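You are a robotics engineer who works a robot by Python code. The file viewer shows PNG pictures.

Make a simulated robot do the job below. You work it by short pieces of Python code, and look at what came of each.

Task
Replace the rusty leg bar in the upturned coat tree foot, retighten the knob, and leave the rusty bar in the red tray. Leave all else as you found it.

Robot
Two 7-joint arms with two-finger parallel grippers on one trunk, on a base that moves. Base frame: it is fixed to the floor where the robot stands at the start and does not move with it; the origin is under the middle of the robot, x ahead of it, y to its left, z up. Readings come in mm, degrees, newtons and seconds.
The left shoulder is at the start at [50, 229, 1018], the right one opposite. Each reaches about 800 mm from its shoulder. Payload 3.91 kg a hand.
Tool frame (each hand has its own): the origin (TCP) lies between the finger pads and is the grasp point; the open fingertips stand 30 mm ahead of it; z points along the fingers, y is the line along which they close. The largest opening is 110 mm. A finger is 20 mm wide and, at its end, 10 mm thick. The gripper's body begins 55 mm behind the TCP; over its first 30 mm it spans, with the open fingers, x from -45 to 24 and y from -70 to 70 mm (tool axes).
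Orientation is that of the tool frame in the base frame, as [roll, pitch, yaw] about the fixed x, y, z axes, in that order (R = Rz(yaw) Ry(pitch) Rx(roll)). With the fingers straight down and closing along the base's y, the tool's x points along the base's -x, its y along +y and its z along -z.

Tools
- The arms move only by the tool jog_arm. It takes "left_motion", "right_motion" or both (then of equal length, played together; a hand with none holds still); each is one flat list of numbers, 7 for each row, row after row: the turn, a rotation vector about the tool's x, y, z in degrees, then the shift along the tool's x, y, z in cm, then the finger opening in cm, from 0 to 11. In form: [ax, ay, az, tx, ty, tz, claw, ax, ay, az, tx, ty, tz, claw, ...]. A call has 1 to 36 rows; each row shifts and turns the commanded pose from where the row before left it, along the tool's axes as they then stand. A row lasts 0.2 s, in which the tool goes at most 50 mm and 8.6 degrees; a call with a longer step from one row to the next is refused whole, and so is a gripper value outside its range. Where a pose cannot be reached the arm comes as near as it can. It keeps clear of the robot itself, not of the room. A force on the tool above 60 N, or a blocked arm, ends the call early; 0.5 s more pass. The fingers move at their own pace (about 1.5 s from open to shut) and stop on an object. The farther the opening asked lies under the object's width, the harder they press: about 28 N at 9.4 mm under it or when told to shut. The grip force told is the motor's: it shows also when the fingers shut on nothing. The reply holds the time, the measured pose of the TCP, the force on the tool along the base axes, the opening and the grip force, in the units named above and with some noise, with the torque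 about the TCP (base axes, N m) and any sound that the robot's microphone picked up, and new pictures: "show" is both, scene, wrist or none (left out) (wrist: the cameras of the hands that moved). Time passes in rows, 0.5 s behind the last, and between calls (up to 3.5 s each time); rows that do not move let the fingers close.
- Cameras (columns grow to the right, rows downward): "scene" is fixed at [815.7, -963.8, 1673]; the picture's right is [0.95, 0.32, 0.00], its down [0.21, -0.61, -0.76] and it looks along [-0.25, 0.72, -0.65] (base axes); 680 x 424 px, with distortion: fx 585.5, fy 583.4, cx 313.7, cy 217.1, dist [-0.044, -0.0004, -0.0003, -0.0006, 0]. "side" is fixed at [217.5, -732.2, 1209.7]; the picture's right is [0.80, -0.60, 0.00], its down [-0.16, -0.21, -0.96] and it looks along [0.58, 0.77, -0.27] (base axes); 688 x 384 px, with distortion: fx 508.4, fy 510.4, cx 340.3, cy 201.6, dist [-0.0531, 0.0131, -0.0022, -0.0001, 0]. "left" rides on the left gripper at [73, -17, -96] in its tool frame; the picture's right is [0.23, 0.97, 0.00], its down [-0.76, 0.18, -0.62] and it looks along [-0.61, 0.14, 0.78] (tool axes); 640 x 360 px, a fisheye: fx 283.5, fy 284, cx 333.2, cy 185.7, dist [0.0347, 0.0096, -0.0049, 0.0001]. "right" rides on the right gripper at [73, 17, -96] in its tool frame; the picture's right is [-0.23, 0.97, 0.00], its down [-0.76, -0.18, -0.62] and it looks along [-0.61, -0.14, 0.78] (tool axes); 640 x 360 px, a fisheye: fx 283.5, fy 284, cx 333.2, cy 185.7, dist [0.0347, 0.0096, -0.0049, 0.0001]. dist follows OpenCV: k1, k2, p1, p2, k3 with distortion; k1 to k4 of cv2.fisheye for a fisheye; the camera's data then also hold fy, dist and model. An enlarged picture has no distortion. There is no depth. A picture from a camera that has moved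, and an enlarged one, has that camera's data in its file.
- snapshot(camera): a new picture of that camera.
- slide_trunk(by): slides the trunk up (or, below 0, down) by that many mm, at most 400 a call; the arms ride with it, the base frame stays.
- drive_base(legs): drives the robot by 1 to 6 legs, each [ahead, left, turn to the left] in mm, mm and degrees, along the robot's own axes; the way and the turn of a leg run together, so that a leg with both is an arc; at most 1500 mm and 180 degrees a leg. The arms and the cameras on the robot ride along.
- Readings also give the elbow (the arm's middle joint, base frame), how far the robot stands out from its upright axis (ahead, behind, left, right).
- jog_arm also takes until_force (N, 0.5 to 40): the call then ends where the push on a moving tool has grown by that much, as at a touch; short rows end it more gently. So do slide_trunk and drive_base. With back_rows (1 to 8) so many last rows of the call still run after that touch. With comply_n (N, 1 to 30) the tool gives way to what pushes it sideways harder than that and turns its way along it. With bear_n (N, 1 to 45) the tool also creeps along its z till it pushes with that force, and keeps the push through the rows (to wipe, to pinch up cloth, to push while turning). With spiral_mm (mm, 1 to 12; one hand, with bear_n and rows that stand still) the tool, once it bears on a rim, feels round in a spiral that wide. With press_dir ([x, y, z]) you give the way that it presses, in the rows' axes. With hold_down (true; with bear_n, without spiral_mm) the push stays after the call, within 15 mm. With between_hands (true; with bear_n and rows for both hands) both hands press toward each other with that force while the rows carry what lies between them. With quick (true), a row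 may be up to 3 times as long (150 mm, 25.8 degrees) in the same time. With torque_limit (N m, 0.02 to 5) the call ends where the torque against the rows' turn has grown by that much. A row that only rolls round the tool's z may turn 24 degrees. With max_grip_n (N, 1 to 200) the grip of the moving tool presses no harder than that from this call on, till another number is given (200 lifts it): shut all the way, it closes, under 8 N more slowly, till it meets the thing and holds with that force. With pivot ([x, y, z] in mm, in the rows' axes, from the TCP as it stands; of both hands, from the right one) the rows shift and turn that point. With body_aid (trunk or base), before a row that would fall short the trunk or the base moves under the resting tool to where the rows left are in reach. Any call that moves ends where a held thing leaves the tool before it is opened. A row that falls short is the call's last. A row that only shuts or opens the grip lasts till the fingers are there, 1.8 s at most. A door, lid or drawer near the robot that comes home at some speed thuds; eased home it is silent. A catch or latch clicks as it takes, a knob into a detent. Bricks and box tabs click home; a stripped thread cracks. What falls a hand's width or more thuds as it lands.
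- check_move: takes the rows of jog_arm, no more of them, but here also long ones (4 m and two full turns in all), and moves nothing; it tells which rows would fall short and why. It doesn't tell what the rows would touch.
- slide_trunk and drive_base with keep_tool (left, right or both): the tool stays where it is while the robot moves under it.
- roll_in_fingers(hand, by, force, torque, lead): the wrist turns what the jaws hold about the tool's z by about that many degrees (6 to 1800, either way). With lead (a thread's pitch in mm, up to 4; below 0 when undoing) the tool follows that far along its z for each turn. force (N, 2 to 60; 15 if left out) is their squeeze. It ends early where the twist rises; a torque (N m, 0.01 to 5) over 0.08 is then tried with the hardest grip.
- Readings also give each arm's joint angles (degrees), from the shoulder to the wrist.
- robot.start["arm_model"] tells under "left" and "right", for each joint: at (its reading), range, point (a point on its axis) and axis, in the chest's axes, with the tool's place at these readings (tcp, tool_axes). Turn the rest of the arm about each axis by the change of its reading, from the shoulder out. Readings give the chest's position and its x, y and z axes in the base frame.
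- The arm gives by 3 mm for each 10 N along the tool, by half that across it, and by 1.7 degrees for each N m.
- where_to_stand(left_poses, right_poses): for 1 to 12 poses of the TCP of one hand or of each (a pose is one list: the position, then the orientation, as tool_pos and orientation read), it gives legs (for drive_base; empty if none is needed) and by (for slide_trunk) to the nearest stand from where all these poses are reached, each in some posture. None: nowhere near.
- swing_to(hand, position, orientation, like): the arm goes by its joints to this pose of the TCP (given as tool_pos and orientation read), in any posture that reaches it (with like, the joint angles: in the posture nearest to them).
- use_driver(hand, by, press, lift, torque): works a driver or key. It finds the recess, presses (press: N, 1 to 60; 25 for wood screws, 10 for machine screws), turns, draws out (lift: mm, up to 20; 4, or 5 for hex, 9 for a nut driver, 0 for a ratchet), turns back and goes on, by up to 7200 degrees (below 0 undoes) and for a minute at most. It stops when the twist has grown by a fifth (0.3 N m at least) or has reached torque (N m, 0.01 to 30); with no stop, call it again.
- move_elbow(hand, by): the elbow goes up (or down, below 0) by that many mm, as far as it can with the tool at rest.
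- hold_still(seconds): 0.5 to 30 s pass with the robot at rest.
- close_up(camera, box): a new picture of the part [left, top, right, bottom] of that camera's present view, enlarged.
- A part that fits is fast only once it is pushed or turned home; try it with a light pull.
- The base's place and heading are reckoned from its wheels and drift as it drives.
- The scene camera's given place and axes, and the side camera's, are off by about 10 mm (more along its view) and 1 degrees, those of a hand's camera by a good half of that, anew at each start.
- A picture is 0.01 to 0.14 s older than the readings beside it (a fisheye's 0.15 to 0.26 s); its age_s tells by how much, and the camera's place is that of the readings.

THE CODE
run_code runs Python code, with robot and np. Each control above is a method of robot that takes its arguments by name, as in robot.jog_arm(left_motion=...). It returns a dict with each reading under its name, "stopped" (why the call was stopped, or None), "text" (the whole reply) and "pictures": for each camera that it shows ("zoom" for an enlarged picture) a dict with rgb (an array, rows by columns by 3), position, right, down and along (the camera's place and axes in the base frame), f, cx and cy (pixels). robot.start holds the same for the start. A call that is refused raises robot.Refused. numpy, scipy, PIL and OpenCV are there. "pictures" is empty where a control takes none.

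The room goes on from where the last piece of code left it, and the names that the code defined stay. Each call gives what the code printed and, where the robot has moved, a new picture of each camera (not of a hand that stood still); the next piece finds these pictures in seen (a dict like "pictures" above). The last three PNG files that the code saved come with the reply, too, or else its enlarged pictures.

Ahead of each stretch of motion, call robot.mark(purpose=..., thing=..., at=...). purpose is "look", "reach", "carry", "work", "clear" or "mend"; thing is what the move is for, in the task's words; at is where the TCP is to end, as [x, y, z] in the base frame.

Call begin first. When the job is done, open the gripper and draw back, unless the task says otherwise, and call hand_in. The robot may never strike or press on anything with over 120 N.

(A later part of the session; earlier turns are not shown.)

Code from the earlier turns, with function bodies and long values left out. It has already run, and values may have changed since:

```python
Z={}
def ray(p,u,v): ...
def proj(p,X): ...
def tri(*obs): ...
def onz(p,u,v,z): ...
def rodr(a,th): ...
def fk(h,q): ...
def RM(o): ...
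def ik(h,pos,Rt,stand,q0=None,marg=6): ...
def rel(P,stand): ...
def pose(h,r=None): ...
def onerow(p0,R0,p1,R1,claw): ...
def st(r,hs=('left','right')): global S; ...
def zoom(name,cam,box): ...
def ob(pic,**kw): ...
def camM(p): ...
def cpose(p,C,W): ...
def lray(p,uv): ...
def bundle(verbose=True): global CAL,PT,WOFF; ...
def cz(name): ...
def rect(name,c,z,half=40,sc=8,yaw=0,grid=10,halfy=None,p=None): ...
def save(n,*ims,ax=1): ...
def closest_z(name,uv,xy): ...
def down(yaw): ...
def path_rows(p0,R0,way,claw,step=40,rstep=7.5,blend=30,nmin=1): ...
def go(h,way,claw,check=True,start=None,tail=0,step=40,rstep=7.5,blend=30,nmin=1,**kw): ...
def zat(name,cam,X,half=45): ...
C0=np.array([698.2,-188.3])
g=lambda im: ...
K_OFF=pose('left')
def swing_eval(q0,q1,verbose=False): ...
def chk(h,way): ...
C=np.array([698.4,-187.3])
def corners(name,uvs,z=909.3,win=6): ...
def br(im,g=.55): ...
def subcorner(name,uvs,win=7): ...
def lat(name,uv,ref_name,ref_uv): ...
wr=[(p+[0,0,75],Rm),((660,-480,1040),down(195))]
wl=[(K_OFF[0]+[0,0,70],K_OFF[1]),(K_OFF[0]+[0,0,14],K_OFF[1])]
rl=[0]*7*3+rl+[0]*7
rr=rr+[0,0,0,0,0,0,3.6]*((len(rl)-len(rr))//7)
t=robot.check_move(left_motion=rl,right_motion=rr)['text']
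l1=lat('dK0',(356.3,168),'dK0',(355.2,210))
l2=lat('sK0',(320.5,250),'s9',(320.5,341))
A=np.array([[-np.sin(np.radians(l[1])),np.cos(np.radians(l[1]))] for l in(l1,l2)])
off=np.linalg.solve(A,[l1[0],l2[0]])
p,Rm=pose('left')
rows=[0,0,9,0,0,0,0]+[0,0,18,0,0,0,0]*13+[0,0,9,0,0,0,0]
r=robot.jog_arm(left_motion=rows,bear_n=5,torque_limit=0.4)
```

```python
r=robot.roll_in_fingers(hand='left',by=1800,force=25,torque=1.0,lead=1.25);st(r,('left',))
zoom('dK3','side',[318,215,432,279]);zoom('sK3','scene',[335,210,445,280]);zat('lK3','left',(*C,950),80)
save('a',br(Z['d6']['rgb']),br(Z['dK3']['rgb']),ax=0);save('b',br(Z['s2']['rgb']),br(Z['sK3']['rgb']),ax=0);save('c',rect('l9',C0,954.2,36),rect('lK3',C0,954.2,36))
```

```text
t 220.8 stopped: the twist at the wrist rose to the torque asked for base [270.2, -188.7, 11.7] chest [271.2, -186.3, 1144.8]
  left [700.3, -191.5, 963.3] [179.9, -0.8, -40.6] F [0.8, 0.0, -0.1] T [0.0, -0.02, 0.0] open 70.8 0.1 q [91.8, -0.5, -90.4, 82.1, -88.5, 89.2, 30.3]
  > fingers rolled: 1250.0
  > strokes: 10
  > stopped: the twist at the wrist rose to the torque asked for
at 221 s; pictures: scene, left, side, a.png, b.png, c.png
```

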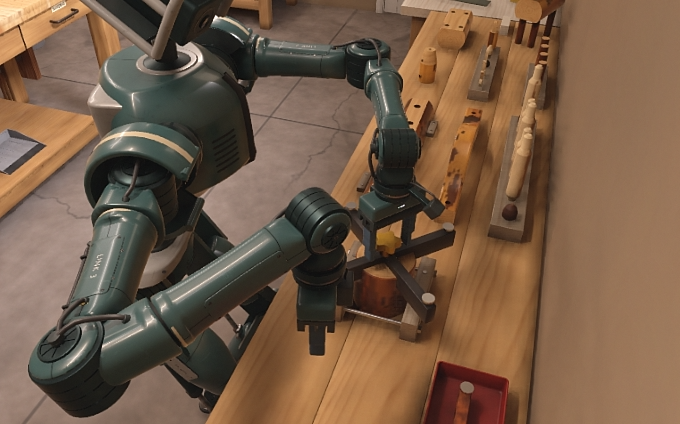

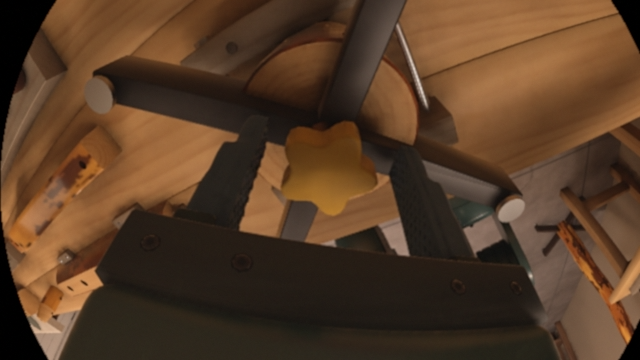

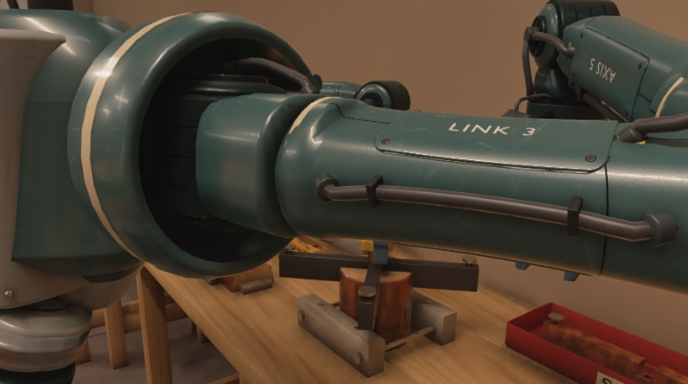

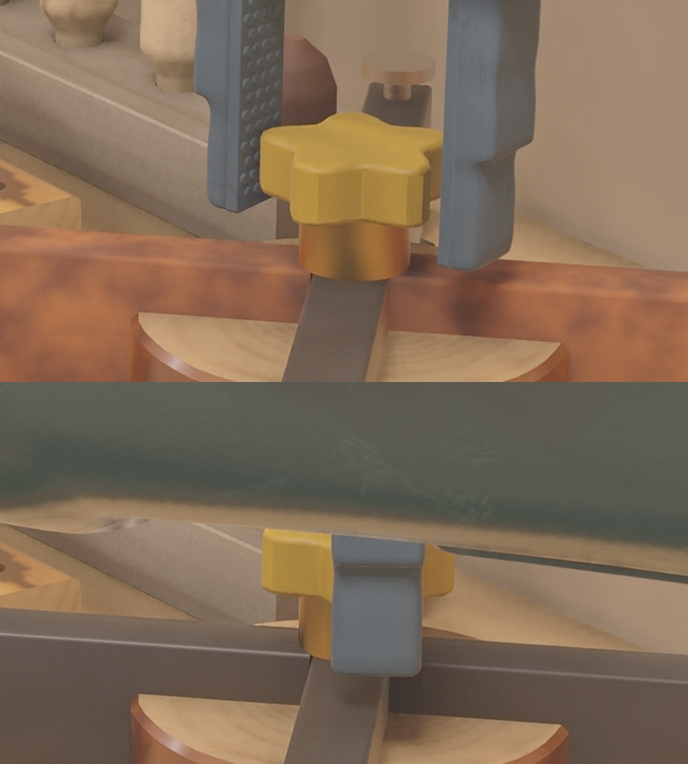

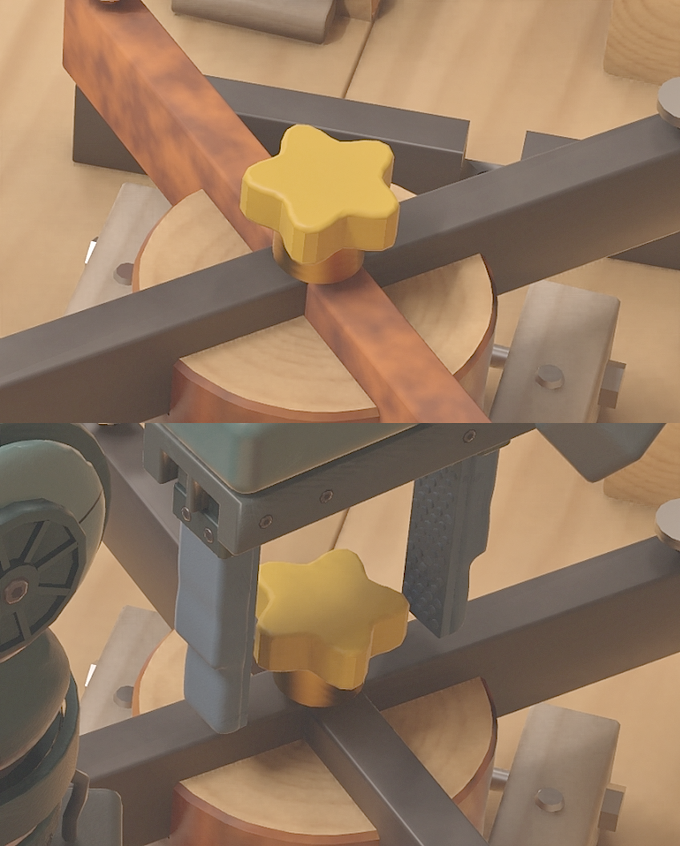

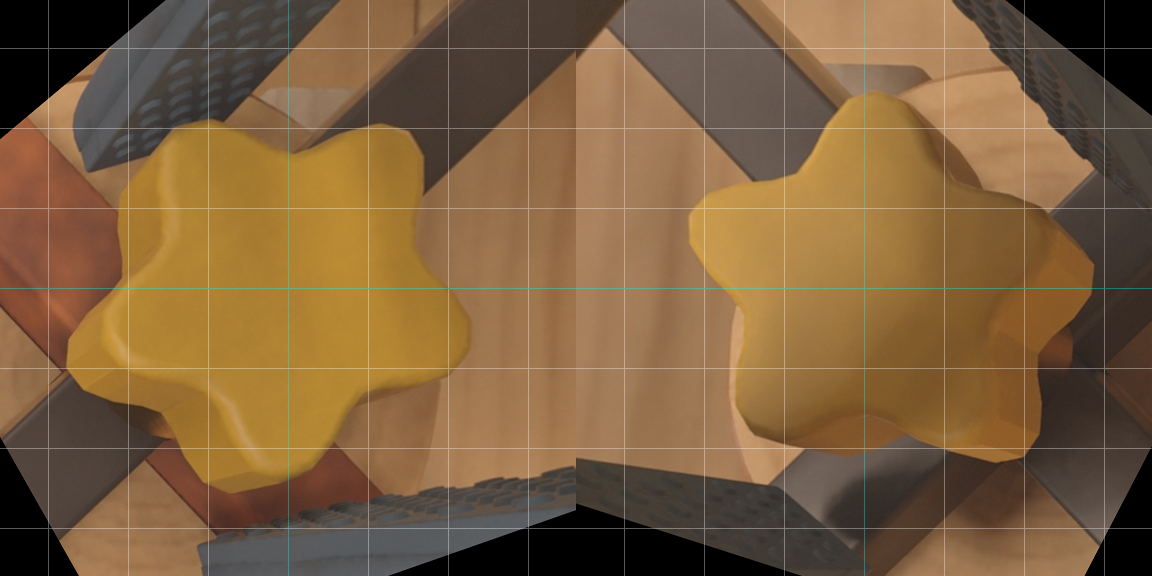

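```python
p,Rm=pose('left')
robot.mark(purpose='clear',thing='knob',at=[665,-30,1090])
go('left',[(p+[0,0,85],Rm),((665,-30,1090),Rm)],71,step=30,blend=35)
zoom('dF','side',[318,215,432,279]);zoom('sF','scene',[295,185,505,355]);zoom('rF','right',[150,110,450,260]);zoom('dF2','side',[245,215,495,384])
for k in('d6','dF'):
    im=Z[k]['rgb'].astype(float)
    pr=(im[265:295,320:335,0]-im[265:295,320:335,2]).mean(1);d=-np.diff(pr);d=np.clip(d-.2*d.max(),0,None);print(k,(d*np.arange(len(d))).sum()/d.sum())
save('a',np.concatenate([br(Z['d6']['rgb']),br(Z['dF']['rgb'])],0),np.concatenate([br(Z['d1']['rgb']),br(Z['dF2']['rgb'])],0));save('b',Z['s1']['rgb'],Z['sF']['rgb']);save('c',br(Z['rF']['rgb'],.7))
```

```text
t 223.4 stopped: None base [270.2, -188.7, 11.7] chest [271.8, -186.4, 1142.8]
  left [664.5, -31.3, 1088.8] [179.9, -0.8, -40.6] F [0.2, -0.6, -0.3] T [0.02, 0.03, -0.01] open 70.8 0.2 q [104.7, 27.7, -82.9, 100.9, -74.5, 100.2, 23.1]
  > left joints allow a turn about the tool's z of: [190.0, -180.0]
d6 11.191170674024438
dF 11.294719607040523
at 223 s; pictures: scene, left, side, a.png, b.png, c.png
```

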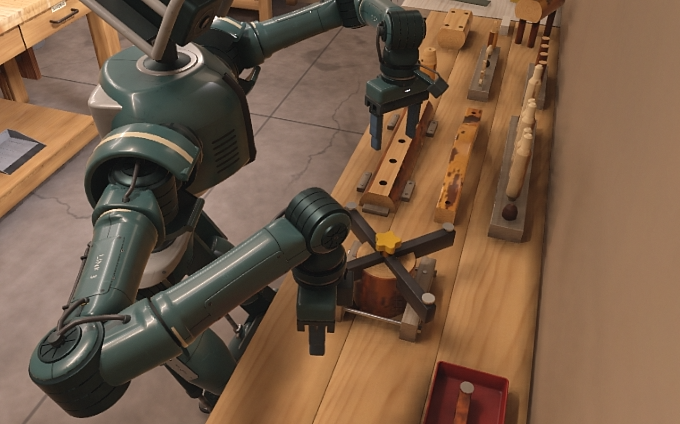

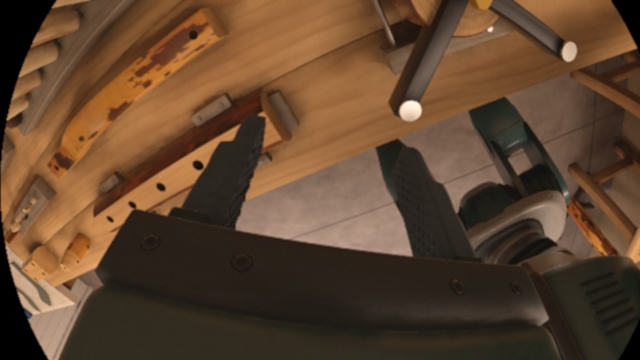

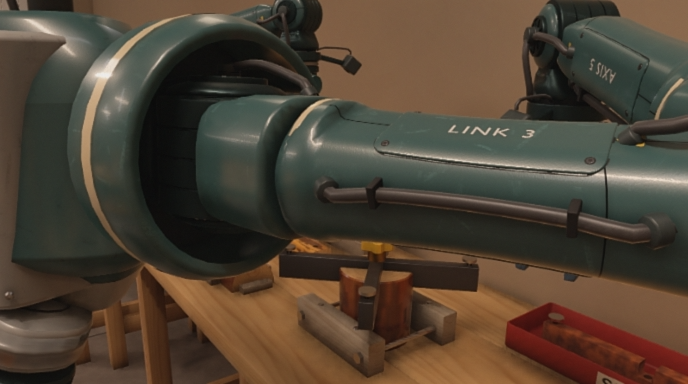

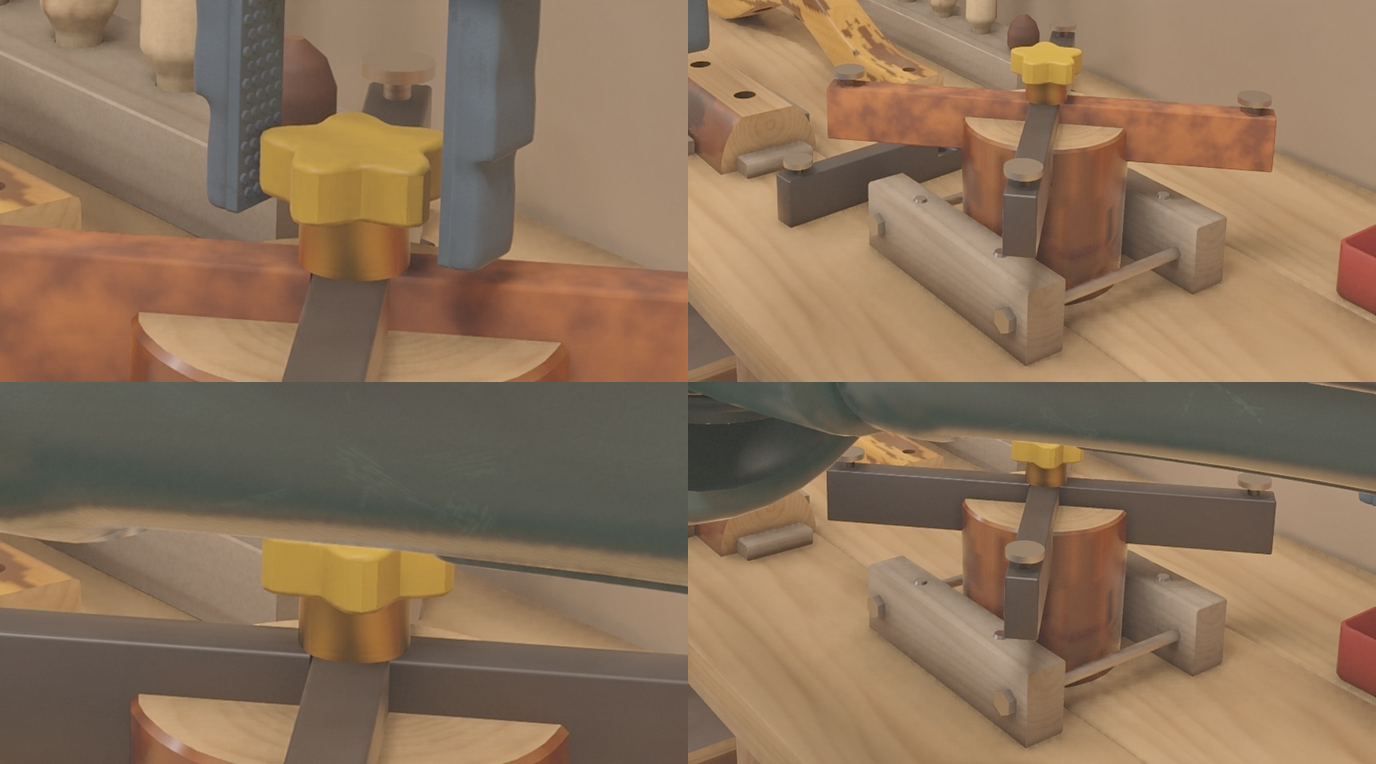

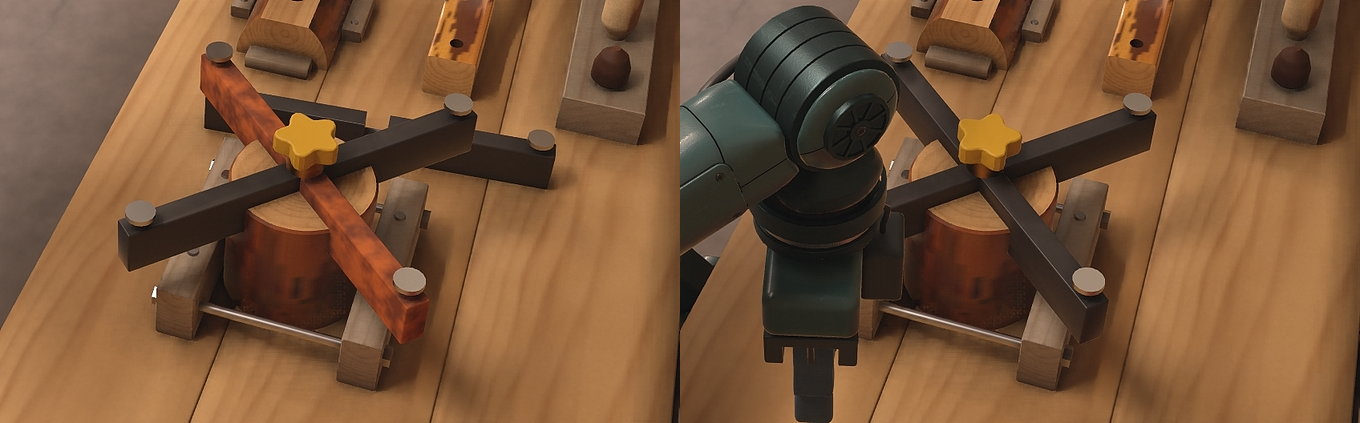

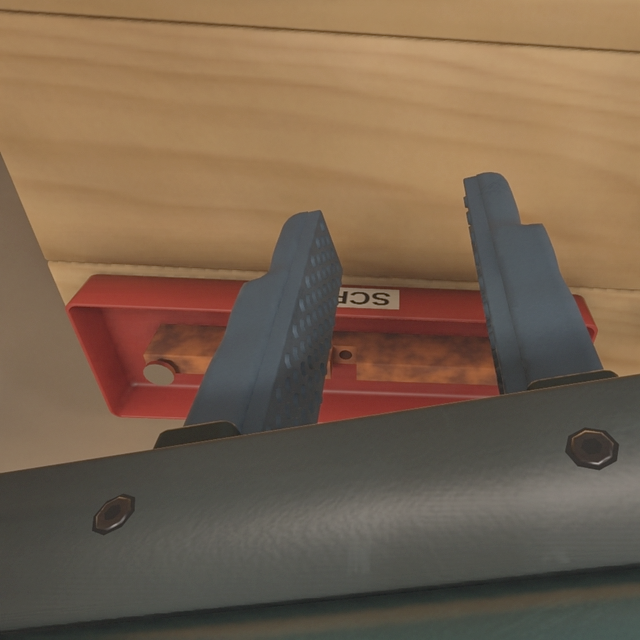

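Request:
hand_in()

```text
Handed in.
```

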